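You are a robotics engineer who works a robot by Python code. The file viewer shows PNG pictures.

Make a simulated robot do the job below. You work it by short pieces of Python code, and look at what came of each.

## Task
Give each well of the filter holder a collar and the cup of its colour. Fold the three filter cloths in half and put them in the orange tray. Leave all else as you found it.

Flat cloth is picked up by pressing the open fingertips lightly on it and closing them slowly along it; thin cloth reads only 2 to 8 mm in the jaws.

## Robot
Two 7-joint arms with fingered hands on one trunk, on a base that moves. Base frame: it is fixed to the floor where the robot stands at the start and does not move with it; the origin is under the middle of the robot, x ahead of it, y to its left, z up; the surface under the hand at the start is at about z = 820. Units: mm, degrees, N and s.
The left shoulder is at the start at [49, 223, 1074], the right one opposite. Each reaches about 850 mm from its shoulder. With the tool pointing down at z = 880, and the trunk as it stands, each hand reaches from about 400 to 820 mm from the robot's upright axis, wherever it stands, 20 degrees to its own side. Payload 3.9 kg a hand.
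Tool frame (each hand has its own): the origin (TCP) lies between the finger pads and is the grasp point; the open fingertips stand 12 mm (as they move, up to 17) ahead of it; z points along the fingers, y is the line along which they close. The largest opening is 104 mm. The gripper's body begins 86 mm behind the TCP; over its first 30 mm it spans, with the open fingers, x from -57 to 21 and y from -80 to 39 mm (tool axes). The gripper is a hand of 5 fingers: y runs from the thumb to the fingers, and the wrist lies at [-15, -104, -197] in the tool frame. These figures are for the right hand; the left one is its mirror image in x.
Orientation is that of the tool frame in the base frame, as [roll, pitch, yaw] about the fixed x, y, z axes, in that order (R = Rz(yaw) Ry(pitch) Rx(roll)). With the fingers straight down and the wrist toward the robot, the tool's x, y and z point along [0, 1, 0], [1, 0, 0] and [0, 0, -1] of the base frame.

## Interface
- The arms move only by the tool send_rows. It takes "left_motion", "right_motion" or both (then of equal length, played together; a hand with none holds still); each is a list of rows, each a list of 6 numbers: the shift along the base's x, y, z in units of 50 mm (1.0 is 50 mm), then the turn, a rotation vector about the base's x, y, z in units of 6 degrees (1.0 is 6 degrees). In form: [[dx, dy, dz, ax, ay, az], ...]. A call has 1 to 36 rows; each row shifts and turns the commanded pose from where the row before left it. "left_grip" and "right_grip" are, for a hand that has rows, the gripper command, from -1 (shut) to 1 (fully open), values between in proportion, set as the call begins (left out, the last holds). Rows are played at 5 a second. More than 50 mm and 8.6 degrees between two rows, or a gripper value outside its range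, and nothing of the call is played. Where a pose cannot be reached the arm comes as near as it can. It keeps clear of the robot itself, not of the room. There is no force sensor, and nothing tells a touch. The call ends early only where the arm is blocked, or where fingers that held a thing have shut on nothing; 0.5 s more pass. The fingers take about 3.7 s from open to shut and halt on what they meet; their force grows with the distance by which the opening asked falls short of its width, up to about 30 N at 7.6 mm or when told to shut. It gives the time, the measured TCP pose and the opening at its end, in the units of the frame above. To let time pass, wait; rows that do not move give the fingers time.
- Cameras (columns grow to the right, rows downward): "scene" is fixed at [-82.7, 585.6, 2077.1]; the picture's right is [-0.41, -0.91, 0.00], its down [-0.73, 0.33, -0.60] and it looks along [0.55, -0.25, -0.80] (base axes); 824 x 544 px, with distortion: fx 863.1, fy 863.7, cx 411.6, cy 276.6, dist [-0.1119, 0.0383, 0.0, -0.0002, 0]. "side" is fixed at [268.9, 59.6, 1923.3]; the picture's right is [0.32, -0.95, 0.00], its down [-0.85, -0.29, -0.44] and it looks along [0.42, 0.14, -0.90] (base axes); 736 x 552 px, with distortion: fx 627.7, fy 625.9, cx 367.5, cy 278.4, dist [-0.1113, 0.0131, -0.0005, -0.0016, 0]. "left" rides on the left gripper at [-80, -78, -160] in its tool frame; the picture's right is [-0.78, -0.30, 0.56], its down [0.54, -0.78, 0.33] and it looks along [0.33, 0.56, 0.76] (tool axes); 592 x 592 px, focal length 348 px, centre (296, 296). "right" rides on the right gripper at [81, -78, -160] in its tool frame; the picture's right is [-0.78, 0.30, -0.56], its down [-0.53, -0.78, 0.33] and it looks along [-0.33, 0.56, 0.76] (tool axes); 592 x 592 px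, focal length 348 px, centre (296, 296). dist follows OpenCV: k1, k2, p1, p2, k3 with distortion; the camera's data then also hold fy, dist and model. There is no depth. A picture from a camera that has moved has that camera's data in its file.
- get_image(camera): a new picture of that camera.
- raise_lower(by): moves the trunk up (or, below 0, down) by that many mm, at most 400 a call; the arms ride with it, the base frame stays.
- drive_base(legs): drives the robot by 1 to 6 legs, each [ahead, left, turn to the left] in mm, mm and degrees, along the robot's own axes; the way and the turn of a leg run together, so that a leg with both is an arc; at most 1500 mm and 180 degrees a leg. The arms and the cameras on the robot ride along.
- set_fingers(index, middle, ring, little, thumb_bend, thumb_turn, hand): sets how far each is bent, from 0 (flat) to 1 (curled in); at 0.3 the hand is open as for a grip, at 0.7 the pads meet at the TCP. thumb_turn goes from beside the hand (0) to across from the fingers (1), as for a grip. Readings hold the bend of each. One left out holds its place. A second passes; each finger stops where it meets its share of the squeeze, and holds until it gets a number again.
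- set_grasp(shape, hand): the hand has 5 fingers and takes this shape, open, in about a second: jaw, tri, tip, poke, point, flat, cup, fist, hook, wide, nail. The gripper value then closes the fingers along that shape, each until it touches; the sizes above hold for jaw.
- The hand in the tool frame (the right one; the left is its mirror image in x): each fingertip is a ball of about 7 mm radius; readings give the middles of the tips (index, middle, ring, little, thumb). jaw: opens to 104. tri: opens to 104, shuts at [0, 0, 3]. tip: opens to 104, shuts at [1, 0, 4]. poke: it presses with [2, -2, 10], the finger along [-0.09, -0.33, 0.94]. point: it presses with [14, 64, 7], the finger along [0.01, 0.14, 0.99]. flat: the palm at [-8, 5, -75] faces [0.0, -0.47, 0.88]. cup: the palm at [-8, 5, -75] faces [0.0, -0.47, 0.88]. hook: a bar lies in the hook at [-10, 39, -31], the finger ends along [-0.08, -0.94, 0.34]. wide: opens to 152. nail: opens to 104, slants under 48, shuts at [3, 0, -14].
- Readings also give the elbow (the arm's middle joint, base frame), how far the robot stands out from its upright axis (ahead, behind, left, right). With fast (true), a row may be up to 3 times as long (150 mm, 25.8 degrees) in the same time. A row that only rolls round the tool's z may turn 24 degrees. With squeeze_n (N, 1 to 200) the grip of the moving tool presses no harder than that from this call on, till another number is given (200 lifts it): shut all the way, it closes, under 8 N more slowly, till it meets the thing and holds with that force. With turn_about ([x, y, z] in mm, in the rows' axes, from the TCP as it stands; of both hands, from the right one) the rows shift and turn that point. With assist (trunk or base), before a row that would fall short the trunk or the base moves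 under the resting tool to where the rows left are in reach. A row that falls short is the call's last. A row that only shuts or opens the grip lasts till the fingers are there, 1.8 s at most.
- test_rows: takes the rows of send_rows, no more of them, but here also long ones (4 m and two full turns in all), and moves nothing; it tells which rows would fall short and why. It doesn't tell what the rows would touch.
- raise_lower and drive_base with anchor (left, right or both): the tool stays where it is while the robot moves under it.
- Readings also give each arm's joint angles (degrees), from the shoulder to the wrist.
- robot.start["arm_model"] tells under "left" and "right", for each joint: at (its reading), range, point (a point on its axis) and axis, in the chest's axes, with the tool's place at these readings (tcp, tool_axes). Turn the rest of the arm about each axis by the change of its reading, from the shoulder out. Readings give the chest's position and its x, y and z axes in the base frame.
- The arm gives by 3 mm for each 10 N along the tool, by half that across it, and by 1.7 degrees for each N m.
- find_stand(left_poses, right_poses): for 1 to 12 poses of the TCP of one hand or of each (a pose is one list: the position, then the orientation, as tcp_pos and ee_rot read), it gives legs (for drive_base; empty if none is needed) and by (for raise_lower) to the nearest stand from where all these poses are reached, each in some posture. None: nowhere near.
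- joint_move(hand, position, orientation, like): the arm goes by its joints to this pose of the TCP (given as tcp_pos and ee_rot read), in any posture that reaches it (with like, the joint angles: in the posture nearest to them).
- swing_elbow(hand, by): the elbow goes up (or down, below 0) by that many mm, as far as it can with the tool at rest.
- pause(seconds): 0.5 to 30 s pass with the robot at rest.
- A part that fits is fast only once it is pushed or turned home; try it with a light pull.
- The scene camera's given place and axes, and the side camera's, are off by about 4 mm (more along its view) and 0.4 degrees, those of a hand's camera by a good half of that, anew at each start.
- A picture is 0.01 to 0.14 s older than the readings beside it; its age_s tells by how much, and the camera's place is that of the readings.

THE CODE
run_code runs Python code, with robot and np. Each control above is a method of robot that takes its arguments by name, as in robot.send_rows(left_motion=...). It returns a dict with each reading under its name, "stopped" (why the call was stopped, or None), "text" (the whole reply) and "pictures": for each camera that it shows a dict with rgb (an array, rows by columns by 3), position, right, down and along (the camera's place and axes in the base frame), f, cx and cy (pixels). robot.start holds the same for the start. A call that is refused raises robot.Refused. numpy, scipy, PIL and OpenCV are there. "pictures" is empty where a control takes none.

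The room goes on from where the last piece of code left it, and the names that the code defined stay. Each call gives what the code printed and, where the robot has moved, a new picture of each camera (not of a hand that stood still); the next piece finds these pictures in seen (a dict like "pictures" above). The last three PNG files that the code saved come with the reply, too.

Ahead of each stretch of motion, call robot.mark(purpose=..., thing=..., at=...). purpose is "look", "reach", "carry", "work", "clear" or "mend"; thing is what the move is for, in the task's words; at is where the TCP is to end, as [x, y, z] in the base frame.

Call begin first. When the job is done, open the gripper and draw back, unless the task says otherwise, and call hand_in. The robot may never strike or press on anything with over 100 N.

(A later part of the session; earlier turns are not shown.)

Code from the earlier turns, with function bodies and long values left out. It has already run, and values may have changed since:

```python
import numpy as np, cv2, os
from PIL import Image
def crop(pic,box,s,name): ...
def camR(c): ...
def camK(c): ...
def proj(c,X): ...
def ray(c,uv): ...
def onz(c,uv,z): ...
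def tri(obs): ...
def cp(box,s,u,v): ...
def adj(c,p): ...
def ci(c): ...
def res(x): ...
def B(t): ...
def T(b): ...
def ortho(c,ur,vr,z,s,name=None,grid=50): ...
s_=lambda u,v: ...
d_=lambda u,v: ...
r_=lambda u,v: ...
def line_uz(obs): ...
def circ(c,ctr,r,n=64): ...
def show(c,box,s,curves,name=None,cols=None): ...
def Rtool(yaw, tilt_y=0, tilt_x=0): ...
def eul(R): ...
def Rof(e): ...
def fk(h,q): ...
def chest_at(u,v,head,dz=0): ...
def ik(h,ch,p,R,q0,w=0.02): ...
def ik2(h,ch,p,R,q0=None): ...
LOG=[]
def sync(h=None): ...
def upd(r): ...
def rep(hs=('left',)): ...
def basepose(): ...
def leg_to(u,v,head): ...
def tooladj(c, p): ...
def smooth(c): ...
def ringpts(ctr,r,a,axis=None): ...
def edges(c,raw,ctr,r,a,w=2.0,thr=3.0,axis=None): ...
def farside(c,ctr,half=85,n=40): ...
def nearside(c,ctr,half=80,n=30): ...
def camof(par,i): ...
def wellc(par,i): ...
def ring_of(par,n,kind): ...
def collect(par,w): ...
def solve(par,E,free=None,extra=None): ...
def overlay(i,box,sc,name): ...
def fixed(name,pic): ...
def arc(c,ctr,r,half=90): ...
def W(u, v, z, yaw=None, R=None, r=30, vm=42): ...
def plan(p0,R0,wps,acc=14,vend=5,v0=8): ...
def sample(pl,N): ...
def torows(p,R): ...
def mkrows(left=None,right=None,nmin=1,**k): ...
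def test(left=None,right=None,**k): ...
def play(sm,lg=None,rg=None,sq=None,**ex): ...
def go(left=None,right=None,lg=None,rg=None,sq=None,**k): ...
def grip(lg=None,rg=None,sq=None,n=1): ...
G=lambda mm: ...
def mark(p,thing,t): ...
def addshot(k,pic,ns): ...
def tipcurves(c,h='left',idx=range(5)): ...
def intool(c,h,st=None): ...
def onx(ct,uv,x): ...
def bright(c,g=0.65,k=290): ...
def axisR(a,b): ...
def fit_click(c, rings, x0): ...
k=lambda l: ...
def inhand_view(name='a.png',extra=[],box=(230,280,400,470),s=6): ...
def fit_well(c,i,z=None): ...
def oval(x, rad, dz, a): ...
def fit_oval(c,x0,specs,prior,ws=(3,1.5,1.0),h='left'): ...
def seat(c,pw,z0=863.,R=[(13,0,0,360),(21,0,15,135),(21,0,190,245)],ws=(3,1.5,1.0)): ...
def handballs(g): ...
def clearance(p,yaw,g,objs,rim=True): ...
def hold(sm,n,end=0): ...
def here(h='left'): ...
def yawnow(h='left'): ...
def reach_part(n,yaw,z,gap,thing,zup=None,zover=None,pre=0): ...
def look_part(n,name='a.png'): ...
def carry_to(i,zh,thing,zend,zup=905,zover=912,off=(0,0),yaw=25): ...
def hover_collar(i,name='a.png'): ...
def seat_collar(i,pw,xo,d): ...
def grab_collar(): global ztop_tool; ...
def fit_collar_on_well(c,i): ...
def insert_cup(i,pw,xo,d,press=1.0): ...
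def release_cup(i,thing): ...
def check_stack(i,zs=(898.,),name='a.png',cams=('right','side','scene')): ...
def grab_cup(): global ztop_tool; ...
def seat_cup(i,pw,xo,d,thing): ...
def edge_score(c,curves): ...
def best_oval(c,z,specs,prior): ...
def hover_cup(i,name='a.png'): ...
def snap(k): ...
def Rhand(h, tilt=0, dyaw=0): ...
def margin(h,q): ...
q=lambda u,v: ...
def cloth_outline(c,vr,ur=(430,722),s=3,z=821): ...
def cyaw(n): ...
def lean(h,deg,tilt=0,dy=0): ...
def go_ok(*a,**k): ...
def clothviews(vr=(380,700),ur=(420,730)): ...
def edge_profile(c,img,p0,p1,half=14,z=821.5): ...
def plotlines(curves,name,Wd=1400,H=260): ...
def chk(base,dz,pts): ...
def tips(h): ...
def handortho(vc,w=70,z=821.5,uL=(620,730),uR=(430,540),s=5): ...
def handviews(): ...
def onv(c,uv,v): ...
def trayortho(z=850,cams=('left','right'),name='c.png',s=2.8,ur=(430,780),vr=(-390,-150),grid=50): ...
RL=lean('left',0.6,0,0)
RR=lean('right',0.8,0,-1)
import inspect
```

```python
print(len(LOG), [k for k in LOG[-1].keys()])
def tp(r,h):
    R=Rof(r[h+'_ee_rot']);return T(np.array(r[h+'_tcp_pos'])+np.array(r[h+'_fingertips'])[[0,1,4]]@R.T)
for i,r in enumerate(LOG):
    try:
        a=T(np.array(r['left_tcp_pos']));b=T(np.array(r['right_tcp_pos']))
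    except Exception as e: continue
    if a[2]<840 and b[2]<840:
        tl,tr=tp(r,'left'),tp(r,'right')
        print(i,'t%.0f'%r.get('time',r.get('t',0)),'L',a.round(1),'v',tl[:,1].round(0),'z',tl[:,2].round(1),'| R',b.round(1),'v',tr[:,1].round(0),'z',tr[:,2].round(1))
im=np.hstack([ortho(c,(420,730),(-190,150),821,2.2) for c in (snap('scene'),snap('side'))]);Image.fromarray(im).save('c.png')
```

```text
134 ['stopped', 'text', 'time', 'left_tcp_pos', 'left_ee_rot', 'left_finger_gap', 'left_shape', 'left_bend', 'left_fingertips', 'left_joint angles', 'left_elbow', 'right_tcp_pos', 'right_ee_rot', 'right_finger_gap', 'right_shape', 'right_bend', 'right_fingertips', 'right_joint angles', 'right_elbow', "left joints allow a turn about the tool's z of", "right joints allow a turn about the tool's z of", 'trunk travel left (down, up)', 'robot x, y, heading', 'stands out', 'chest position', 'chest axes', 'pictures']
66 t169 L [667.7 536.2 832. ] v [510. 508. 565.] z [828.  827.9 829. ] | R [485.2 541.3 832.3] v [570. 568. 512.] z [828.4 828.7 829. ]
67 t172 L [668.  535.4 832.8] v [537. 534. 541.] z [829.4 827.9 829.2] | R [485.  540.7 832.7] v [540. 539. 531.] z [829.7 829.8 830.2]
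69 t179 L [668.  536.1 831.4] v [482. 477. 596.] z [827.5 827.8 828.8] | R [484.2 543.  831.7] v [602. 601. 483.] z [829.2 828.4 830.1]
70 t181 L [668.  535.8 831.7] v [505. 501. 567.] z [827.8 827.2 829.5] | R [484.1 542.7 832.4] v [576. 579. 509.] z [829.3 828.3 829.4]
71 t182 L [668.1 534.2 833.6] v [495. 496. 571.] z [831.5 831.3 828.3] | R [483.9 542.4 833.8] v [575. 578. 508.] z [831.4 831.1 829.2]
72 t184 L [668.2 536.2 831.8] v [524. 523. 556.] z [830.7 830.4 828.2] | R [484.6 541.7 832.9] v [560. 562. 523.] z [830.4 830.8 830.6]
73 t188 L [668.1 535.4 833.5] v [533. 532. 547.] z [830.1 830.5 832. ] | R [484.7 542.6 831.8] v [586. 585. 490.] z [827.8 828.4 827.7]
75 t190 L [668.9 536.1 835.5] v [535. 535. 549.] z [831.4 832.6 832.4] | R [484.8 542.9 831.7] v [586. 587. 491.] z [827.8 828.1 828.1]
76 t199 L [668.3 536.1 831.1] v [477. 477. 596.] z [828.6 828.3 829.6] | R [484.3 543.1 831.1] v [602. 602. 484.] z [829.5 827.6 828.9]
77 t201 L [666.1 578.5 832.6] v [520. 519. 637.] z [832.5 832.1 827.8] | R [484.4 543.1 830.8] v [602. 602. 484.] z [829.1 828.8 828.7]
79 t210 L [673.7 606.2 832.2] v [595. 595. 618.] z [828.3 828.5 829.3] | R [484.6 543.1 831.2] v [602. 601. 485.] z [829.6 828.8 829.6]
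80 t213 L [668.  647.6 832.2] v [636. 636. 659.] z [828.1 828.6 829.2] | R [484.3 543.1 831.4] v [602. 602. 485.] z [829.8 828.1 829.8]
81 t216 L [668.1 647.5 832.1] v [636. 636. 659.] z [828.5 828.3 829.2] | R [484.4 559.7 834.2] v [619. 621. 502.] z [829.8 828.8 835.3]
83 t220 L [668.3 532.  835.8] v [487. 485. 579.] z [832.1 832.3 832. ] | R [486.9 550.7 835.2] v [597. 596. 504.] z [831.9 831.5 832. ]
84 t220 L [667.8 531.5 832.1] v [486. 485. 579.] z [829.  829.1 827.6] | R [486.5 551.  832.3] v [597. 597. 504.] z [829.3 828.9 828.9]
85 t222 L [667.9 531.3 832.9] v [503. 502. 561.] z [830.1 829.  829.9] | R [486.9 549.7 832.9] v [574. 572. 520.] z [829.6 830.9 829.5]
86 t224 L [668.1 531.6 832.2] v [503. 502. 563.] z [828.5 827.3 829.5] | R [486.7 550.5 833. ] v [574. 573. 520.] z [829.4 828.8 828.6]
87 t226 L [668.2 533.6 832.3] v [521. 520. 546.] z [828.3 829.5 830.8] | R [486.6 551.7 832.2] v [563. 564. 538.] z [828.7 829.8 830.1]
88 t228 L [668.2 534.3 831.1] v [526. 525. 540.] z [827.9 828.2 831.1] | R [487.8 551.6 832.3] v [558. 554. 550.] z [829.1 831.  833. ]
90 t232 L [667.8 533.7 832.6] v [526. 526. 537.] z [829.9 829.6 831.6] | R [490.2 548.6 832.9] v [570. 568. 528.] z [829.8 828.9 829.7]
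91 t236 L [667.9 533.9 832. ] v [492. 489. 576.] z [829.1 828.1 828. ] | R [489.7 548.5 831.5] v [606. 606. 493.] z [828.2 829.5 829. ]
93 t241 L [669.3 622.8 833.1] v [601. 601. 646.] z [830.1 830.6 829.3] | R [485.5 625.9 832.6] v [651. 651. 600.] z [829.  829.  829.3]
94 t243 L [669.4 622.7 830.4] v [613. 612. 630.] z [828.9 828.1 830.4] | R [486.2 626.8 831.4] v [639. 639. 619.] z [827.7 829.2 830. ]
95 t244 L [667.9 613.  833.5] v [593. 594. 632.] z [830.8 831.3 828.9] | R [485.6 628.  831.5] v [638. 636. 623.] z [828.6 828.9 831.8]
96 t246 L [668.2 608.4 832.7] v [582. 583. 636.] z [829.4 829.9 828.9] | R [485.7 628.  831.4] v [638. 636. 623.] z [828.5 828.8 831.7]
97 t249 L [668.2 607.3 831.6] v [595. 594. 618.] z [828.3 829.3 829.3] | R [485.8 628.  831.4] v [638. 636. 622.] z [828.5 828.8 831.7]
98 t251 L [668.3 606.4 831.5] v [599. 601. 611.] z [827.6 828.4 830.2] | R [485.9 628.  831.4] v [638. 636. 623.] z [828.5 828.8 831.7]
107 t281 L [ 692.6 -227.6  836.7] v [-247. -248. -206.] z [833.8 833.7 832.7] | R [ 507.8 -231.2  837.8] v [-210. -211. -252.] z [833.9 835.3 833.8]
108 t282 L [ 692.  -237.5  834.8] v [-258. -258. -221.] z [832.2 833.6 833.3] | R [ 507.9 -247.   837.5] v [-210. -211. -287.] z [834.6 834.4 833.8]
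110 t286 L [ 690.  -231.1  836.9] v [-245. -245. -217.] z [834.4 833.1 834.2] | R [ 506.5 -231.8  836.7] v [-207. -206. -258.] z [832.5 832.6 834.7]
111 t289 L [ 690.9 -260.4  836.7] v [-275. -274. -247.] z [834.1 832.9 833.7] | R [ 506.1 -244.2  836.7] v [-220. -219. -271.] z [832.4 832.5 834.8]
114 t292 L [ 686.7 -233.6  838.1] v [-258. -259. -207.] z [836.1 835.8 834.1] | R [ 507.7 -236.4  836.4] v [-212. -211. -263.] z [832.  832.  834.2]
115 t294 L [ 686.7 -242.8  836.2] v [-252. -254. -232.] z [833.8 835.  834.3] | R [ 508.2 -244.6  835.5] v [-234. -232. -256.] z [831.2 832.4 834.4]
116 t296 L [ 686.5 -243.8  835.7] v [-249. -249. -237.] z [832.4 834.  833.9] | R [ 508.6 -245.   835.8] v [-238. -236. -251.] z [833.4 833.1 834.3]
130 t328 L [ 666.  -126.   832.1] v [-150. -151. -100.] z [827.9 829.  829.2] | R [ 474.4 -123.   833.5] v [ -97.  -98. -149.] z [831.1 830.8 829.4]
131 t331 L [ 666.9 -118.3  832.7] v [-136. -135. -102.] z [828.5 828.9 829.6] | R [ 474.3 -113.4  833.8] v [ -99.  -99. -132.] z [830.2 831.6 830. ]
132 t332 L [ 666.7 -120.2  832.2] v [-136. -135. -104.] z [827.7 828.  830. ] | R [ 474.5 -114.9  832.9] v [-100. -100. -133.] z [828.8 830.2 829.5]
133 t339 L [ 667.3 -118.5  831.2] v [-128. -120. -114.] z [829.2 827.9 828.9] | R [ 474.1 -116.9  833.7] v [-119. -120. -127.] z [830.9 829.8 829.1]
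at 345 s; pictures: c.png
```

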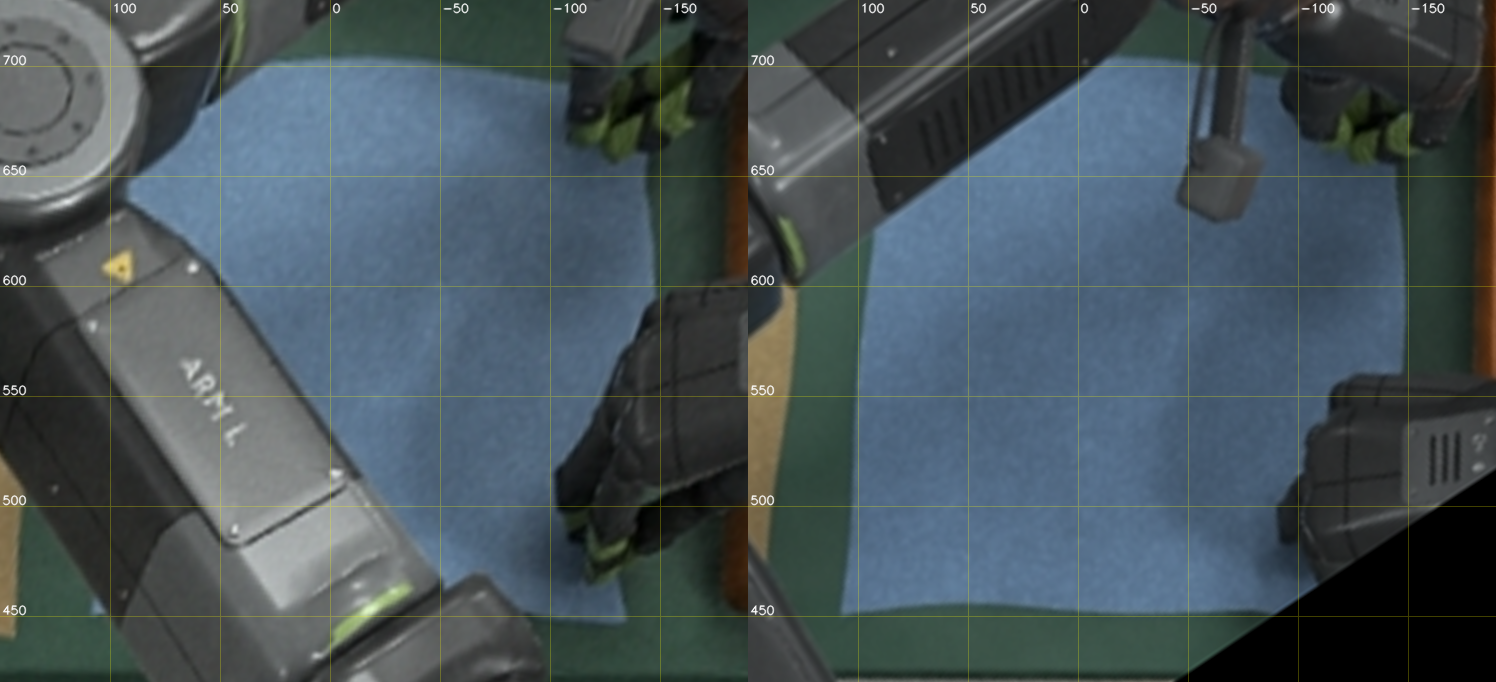

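```python
ims=[ortho(bright(snap(k),0.8,270),(420,740),(-190,160),821.5,2.2) for k in ('left','right')]
Image.fromarray(np.hstack(ims)).save('c.png')
Image.fromarray(snap('side')['rgb']).save('a.png')
Image.fromarray(np.hstack([snap('left')['rgb'],snap('right')['rgb']])).save('b.png')
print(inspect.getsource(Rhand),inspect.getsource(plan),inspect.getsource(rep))
print(RL,RR)
```

```text
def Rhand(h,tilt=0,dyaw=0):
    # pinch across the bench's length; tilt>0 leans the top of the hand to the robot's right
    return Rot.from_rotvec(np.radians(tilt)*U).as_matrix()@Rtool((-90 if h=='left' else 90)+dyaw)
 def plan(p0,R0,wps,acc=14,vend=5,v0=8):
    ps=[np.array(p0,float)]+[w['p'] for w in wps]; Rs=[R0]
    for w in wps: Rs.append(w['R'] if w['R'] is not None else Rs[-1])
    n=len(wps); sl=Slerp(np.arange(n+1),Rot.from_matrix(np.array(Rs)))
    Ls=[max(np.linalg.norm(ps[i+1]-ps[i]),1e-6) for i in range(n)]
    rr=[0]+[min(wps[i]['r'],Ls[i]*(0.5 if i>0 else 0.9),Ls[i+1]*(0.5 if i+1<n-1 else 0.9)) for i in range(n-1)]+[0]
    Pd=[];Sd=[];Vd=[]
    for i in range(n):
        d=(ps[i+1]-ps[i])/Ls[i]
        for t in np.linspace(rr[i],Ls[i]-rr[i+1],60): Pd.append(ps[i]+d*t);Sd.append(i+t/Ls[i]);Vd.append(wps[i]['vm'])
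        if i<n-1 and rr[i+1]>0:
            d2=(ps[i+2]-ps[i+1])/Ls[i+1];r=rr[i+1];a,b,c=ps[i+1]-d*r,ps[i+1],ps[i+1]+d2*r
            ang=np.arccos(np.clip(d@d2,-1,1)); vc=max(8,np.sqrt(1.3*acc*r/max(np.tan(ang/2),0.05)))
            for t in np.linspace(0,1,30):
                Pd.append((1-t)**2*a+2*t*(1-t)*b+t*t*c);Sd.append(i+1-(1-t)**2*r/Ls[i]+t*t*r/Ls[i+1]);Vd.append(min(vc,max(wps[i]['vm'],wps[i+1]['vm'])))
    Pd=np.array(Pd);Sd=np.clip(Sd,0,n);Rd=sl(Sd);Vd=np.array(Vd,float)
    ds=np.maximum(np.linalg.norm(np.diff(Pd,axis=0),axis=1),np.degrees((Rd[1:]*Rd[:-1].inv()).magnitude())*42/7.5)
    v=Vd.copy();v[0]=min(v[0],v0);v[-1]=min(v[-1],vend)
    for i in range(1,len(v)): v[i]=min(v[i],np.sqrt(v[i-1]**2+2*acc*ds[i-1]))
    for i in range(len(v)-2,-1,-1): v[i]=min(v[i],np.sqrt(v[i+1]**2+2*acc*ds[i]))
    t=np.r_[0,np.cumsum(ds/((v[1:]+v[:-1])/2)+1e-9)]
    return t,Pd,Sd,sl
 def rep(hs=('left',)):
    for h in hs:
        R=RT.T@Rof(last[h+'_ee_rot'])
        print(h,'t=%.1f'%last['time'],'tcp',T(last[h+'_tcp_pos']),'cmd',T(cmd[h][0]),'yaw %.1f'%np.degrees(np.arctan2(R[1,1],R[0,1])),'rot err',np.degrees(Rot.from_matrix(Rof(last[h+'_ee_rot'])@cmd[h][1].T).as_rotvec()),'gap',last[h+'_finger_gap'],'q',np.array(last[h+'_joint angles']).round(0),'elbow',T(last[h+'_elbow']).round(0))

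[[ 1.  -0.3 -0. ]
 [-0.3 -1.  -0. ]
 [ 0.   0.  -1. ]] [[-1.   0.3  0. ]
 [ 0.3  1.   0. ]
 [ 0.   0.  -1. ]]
at 348 s; pictures: c.png, a.png, b.png
```

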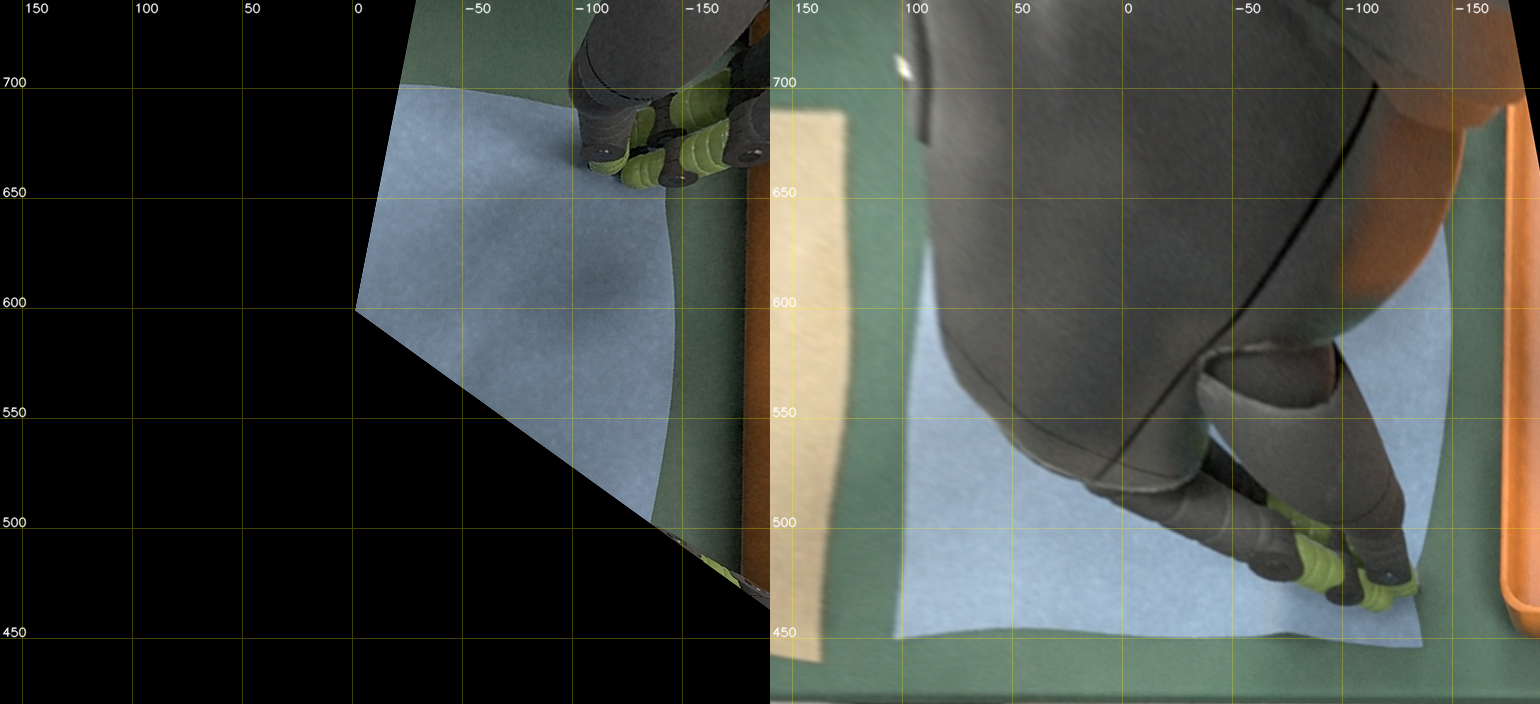

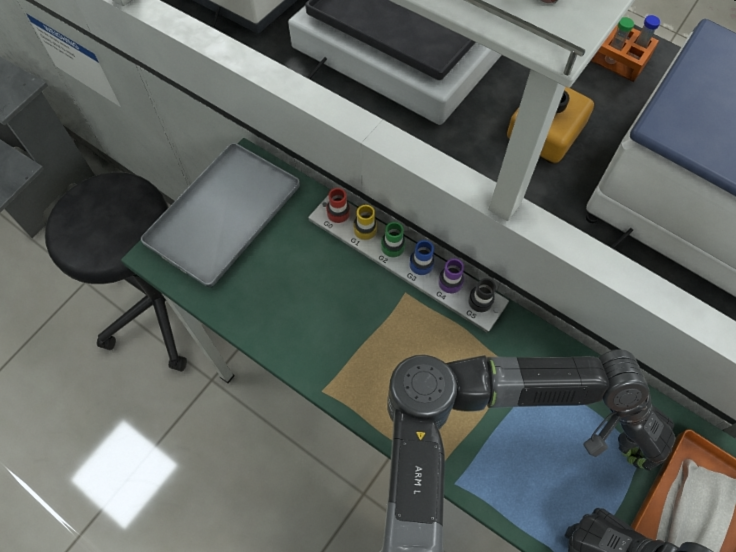

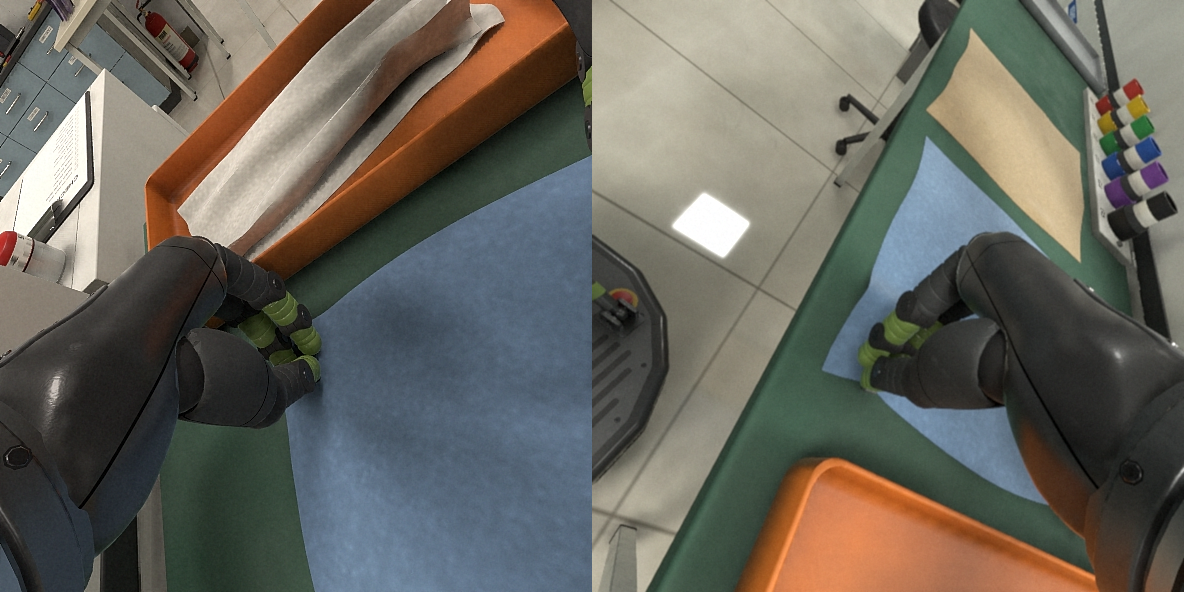

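```python
RL=lean('left',0.7);RR=lean('right',0.3)
mark('mend','blue filter cloth',[673,-26,831])
go_ok(left=[W(667,-118,850,R=RL,r=10),W(673,-26,852,r=14),W(673,-26,837)],right=[W(474,-116,852,R=RR,r=10),W(480,-17,854,r=14),W(480,-17,839)],lg=G(62),rg=G(62),sq=12,nmin=12)
rep(['left','right']);print(tips('left'),tips('right'))
ims=[ortho(bright(snap(k),0.8,270),(420,740),(-190,160),821.5,2.2) for k in ('left','right')]
Image.fromarray(np.hstack(ims)).save('c.png')
Image.fromarray(np.hstack([ortho(c,(420,740),(-190,160),821,2.2) for c in (snap('scene'),snap('side'))])).save('b.png')
```

```text
left t=351.8 tcp [673.3 -27.1 835.9] cmd [673. -26. 837.] yaw -90.1 rot err [ 0.2 -0.2 -0.1] gap 62.1 q [ 87.  56. -82.  88. 113. -65. -54.] elbow [ 451.  269. 1041.]
right t=351.8 tcp [480.2 -18.8 838.2] cmd [480. -17. 839.] yaw 89.9 rot err [ 0.1 -0.1 -0.1] gap 62.0 q [ 89.  -0. -88.  96.  84. -55.  -5.] elbow [ 449. -426. 1025.]
[[664.1 -65.2 832.3]
 [682.5 -65.6 832.7]
 [673.5  11.8 832.1]] [[471.6  19.3 834.3]
 [490.3  19.4 834.2]
 [479.8 -57.8 835.1]]
at 352 s; pictures: scene, right, left, side, c.png, b.png
```

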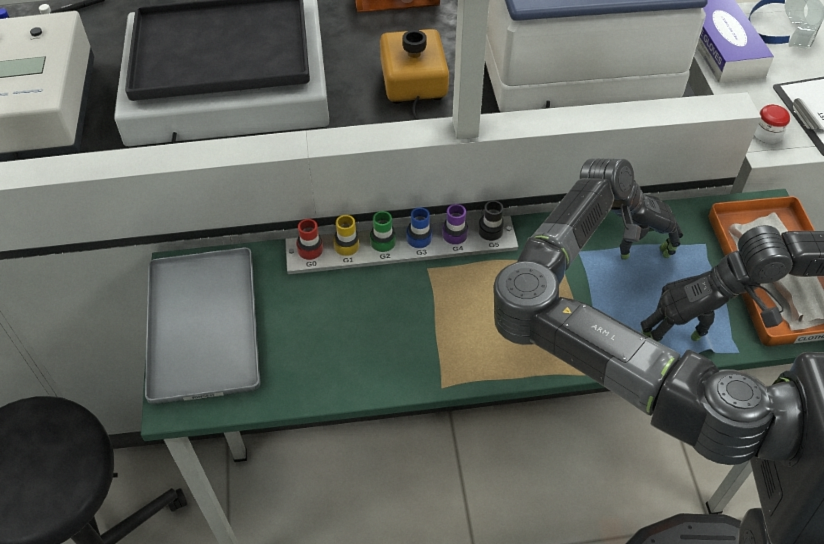

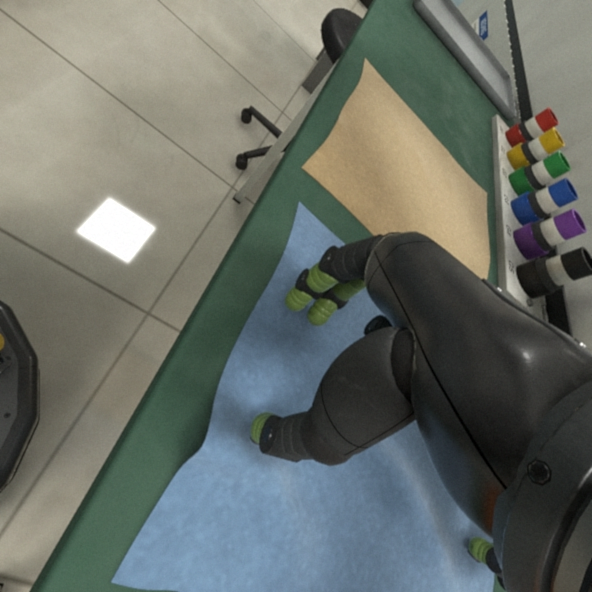

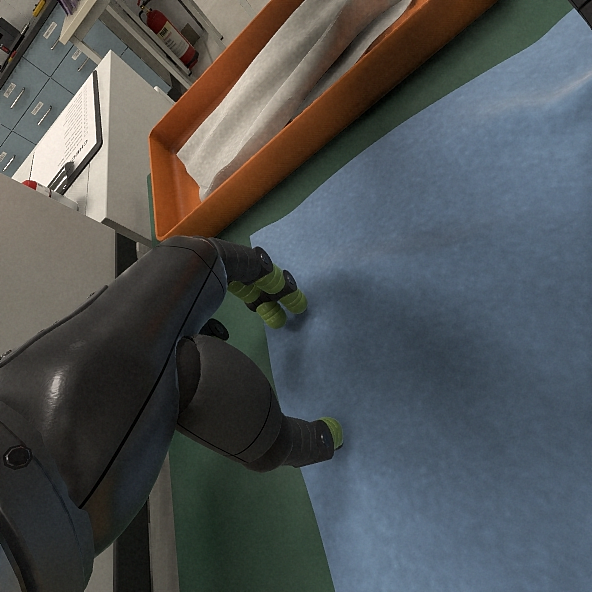

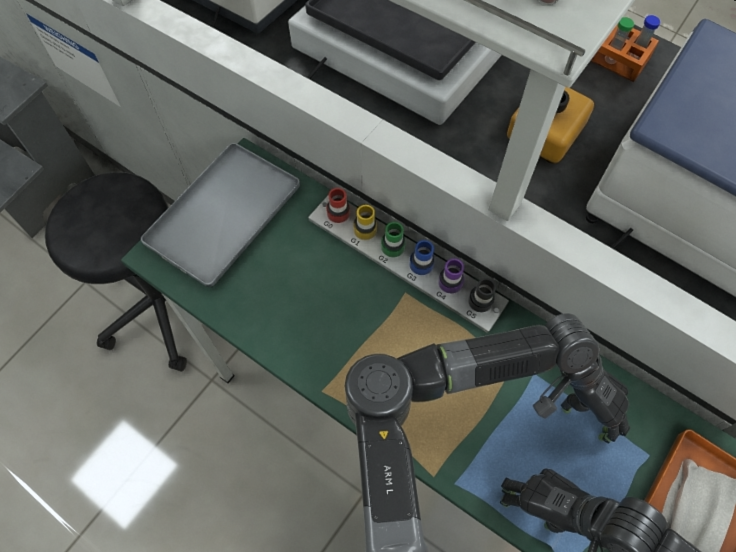

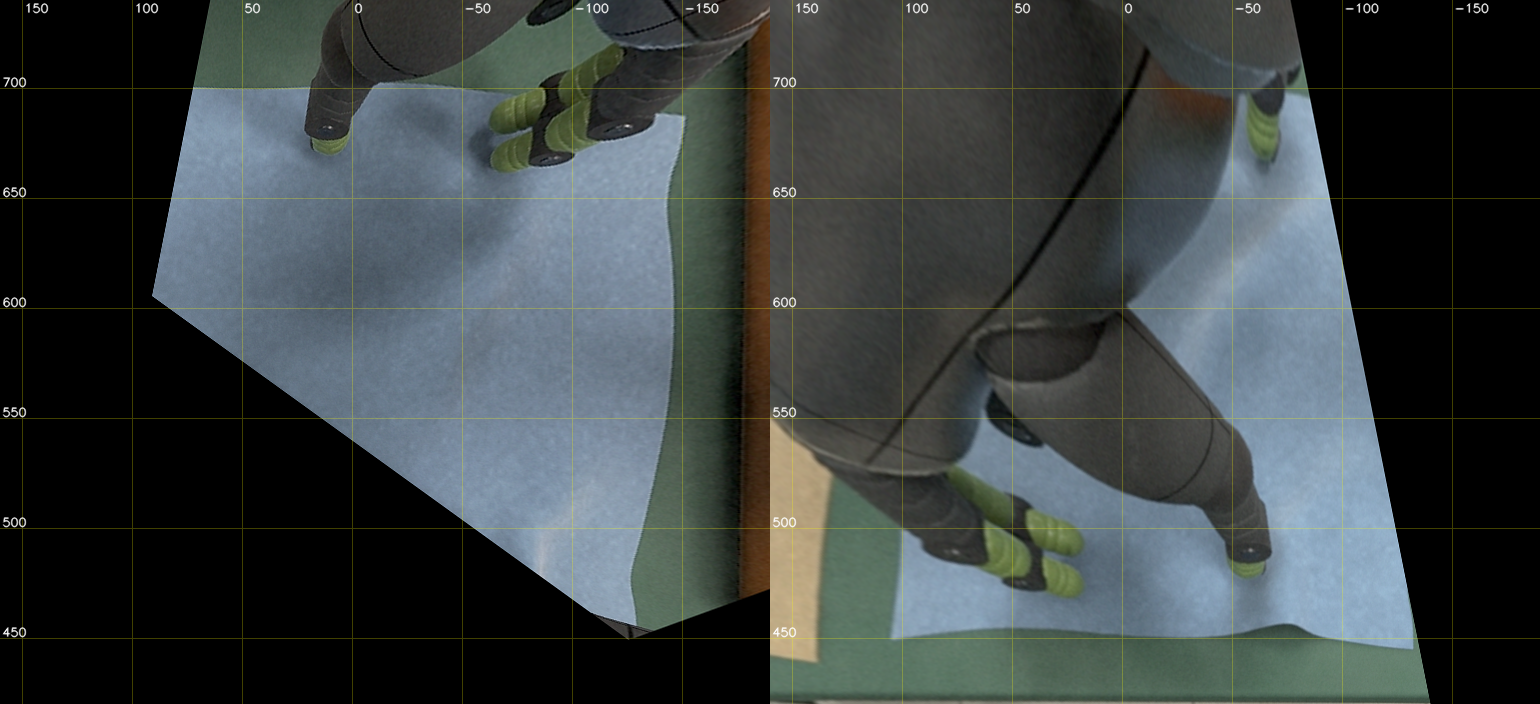

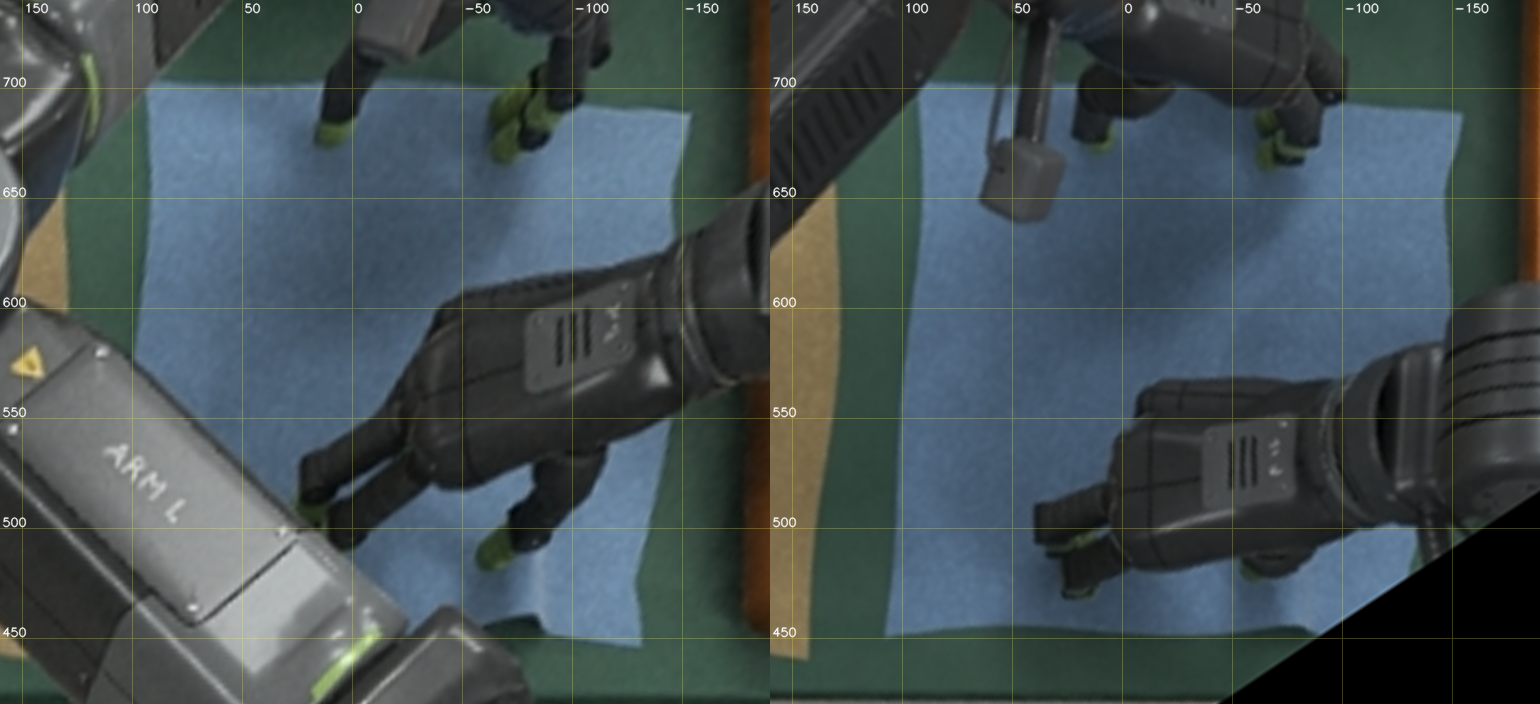

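```python
mark('reach','blue filter cloth',[673,-27,831])
go_ok(left=[W(673,-27,830.8,vm=5)],right=[W(480,-16,831.6,vm=5)],nmin=3)
rep(['left','right']);print(tips('left'),tips('right'))
grip(lg=G(38),rg=G(38),sq=12,n=4)
rep(['left','right']);print(tips('left'),tips('right'))
def hv():
    crop(bright(snap('left'),0.8,270),(220,220,480,480),4,'a.png');crop(bright(snap('right'),0.8,270),(160,240,400,480),4.3,'b.png')
hv()
ims=[ortho(bright(snap(k),0.8,270),(420,740),(-190,160),821.5,2.2) for k in ('left','right')]
Image.fromarray(np.hstack(ims)).save('c.png')
```

```text
left t=352.6 tcp [673.  -27.8 832.1] cmd [673.  -27.  830.8] yaw -90.1 rot err [ 0.1 -0.3 -0.1] gap 62.7 q [ 86.  56. -82.  88. 113. -64. -54.] elbow [ 451.  269. 1039.]
right t=352.6 tcp [480.3 -17.8 832.3] cmd [480.  -16.  831.6] yaw 89.9 rot err [ 0.2 -0.2 -0.1] gap 62.1 q [ 88.  -0. -89.  96.  84. -55.  -6.] elbow [ 449. -425. 1021.]
[[663.9 -65.9 828.5]
 [682.3 -66.3 828.9]
 [673.3  11.1 828.3]] [[471.7  20.4 828.4]
 [490.4  20.5 828.4]
 [479.9 -56.7 829.2]]
left t=354.5 tcp [673.2 -28.6 831.1] cmd [673.  -27.  830.8] yaw -90.1 rot err [ 0.  -0.2 -0.1] gap 23.8 q [ 86.  56. -82.  88. 113. -64. -54.] elbow [ 451.  268. 1039.]
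right t=354.5 tcp [480.  -16.3 832.1] cmd [480.  -16.  831.6] yaw 89.9 rot err [ 0.4 -0.2 -0.1] gap 26.0 q [ 88.  -1. -89.  96.  84. -55.  -6.] elbow [ 449. -424. 1021.]
[[664.7 -42.  829. ]
 [682.8 -43.5 828.2]
 [672.1 -10.  828.3]] [[471.9   5.6 828.5]
 [489.2   3.1 829.2]
 [480.3 -33.1 830.3]]
at 355 s; pictures: scene, right, left, side, a.png, b.png, c.png
```

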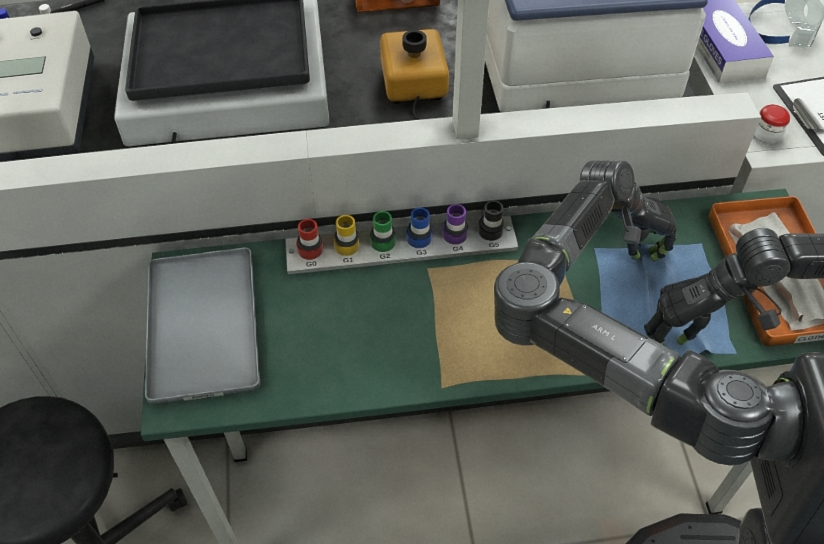

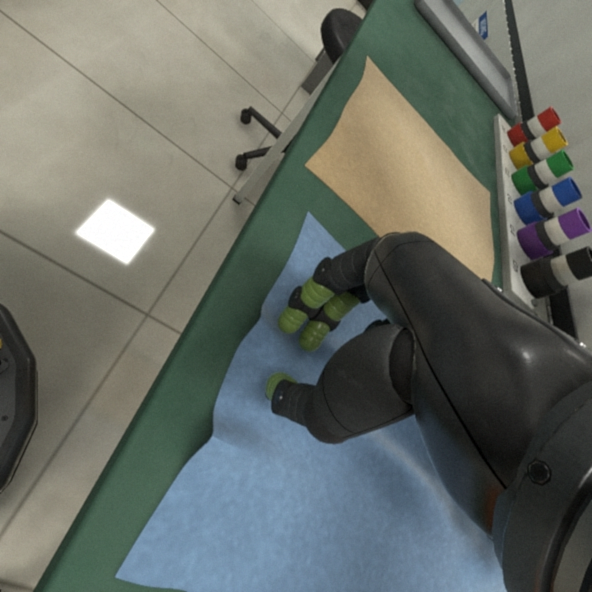

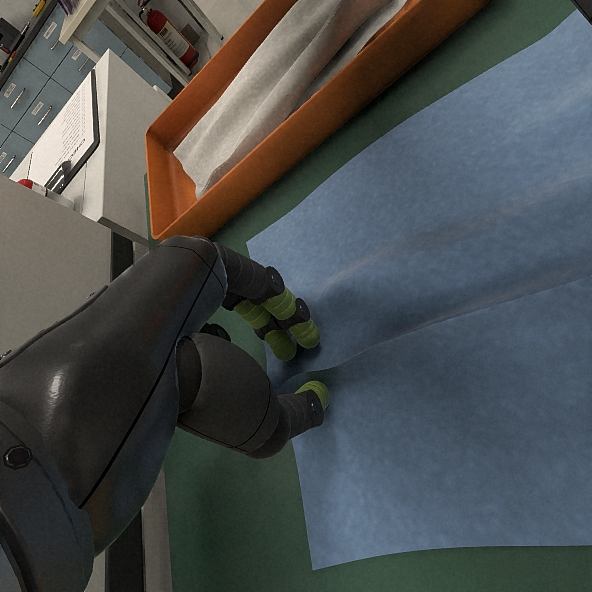

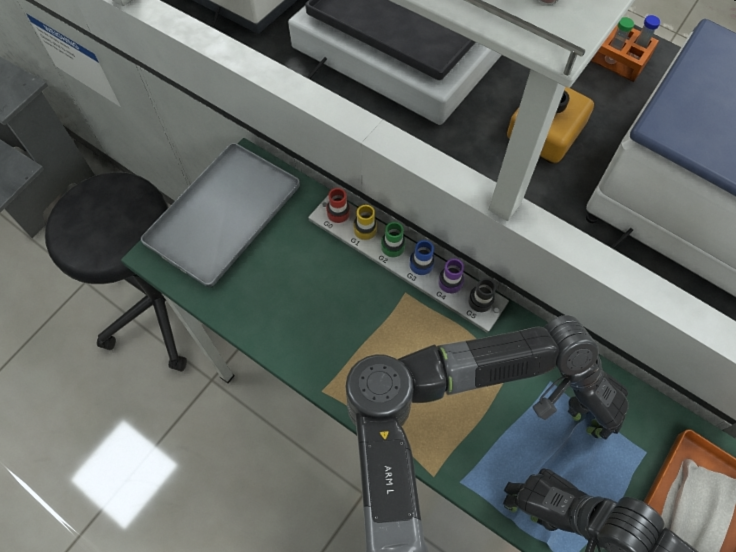

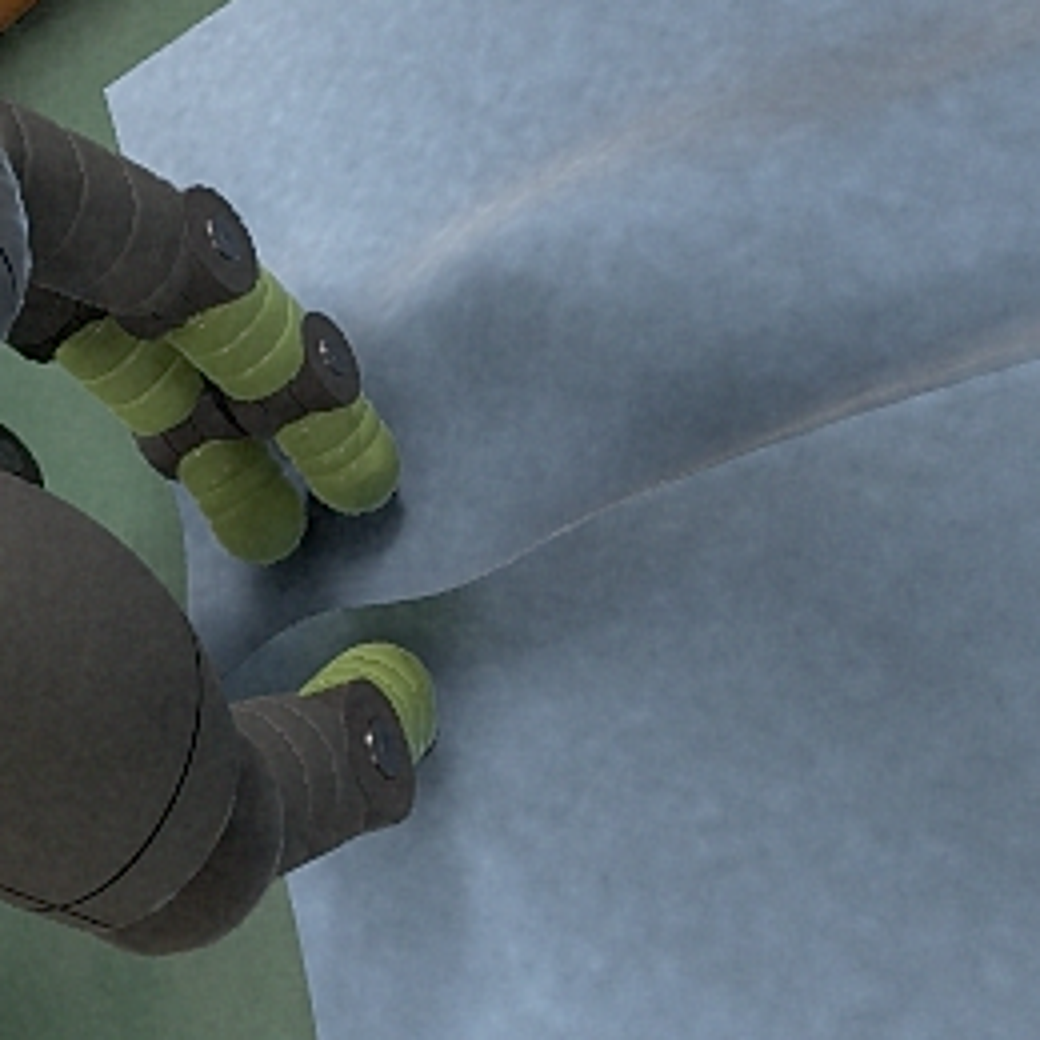

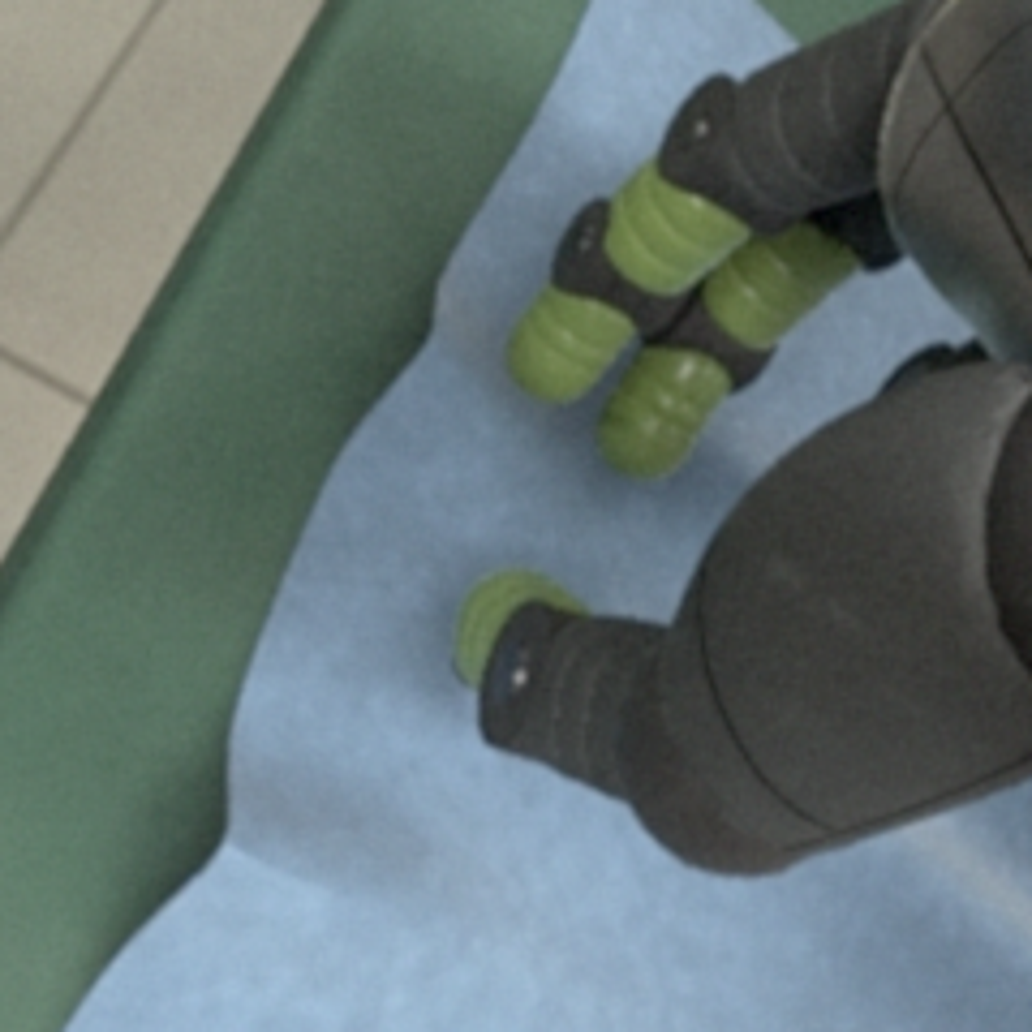

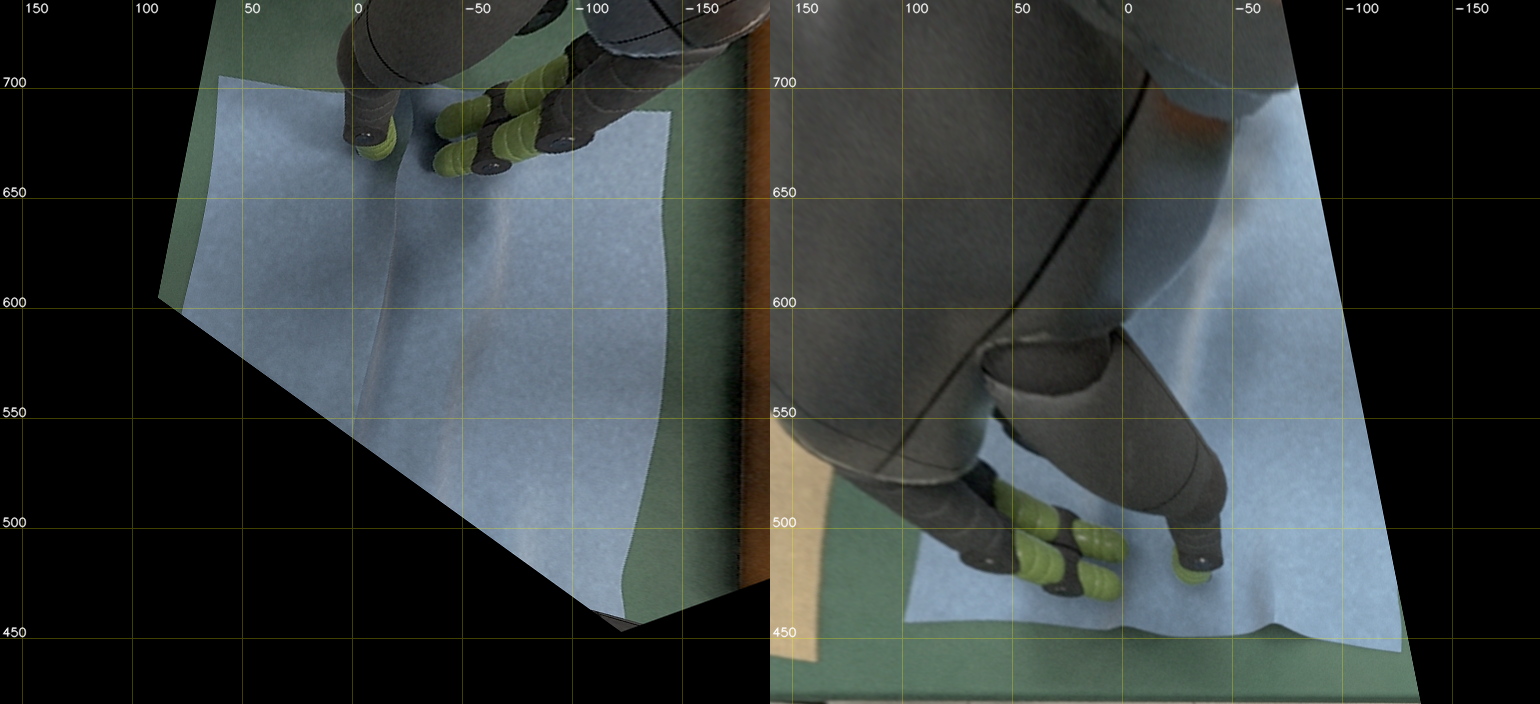

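```python
RR=lean('right',1.2)
mark('mend','blue filter cloth',[480,-14,831])
go_ok(right=[W(480,-15,840,R=RR,r=0,vm=10)],nmin=2)
go_ok(right=[W(480,-13,839,R=RR,vm=10)],rg=G(54),sq=12,nmin=4)
rep(['left','right']);print(tips('left'),tips('right'))
def ov(vr=(-190,160),ur=(420,740)):
    ims=[ortho(bright(snap(k),0.8,270),ur,vr,821.5,2.2) for k in ('left','right')]
    Image.fromarray(np.hstack(ims)).save('c.png')
hv();ov()
```

```text
left t=357.1 tcp [673.2 -28.6 832.2] cmd [673.  -27.  830.8] yaw -90.1 rot err [-0.2 -0.2 -0.1] gap 20.5 q [ 86.  56. -82.  88. 113. -64. -54.] elbow [ 451.  269. 1039.]
right t=357.1 tcp [480.5 -14.4 837.7] cmd [480. -13. 839.] yaw 89.9 rot err [ 0.1 -0.1 -0.1] gap 53.4 q [ 88.  -1. -88.  96.  84. -55.  -6.] elbow [ 449. -424. 1022.]
[[664.8 -41.3 827.6]
 [682.1 -43.1 830.2]
 [672.9  -7.8 829.9]] [[471.   19.3 834.6]
 [489.4  18.6 834.8]
 [479.5 -49.6 834. ]]
at 357 s; pictures: scene, right, left, side, a.png, b.png, c.png
```

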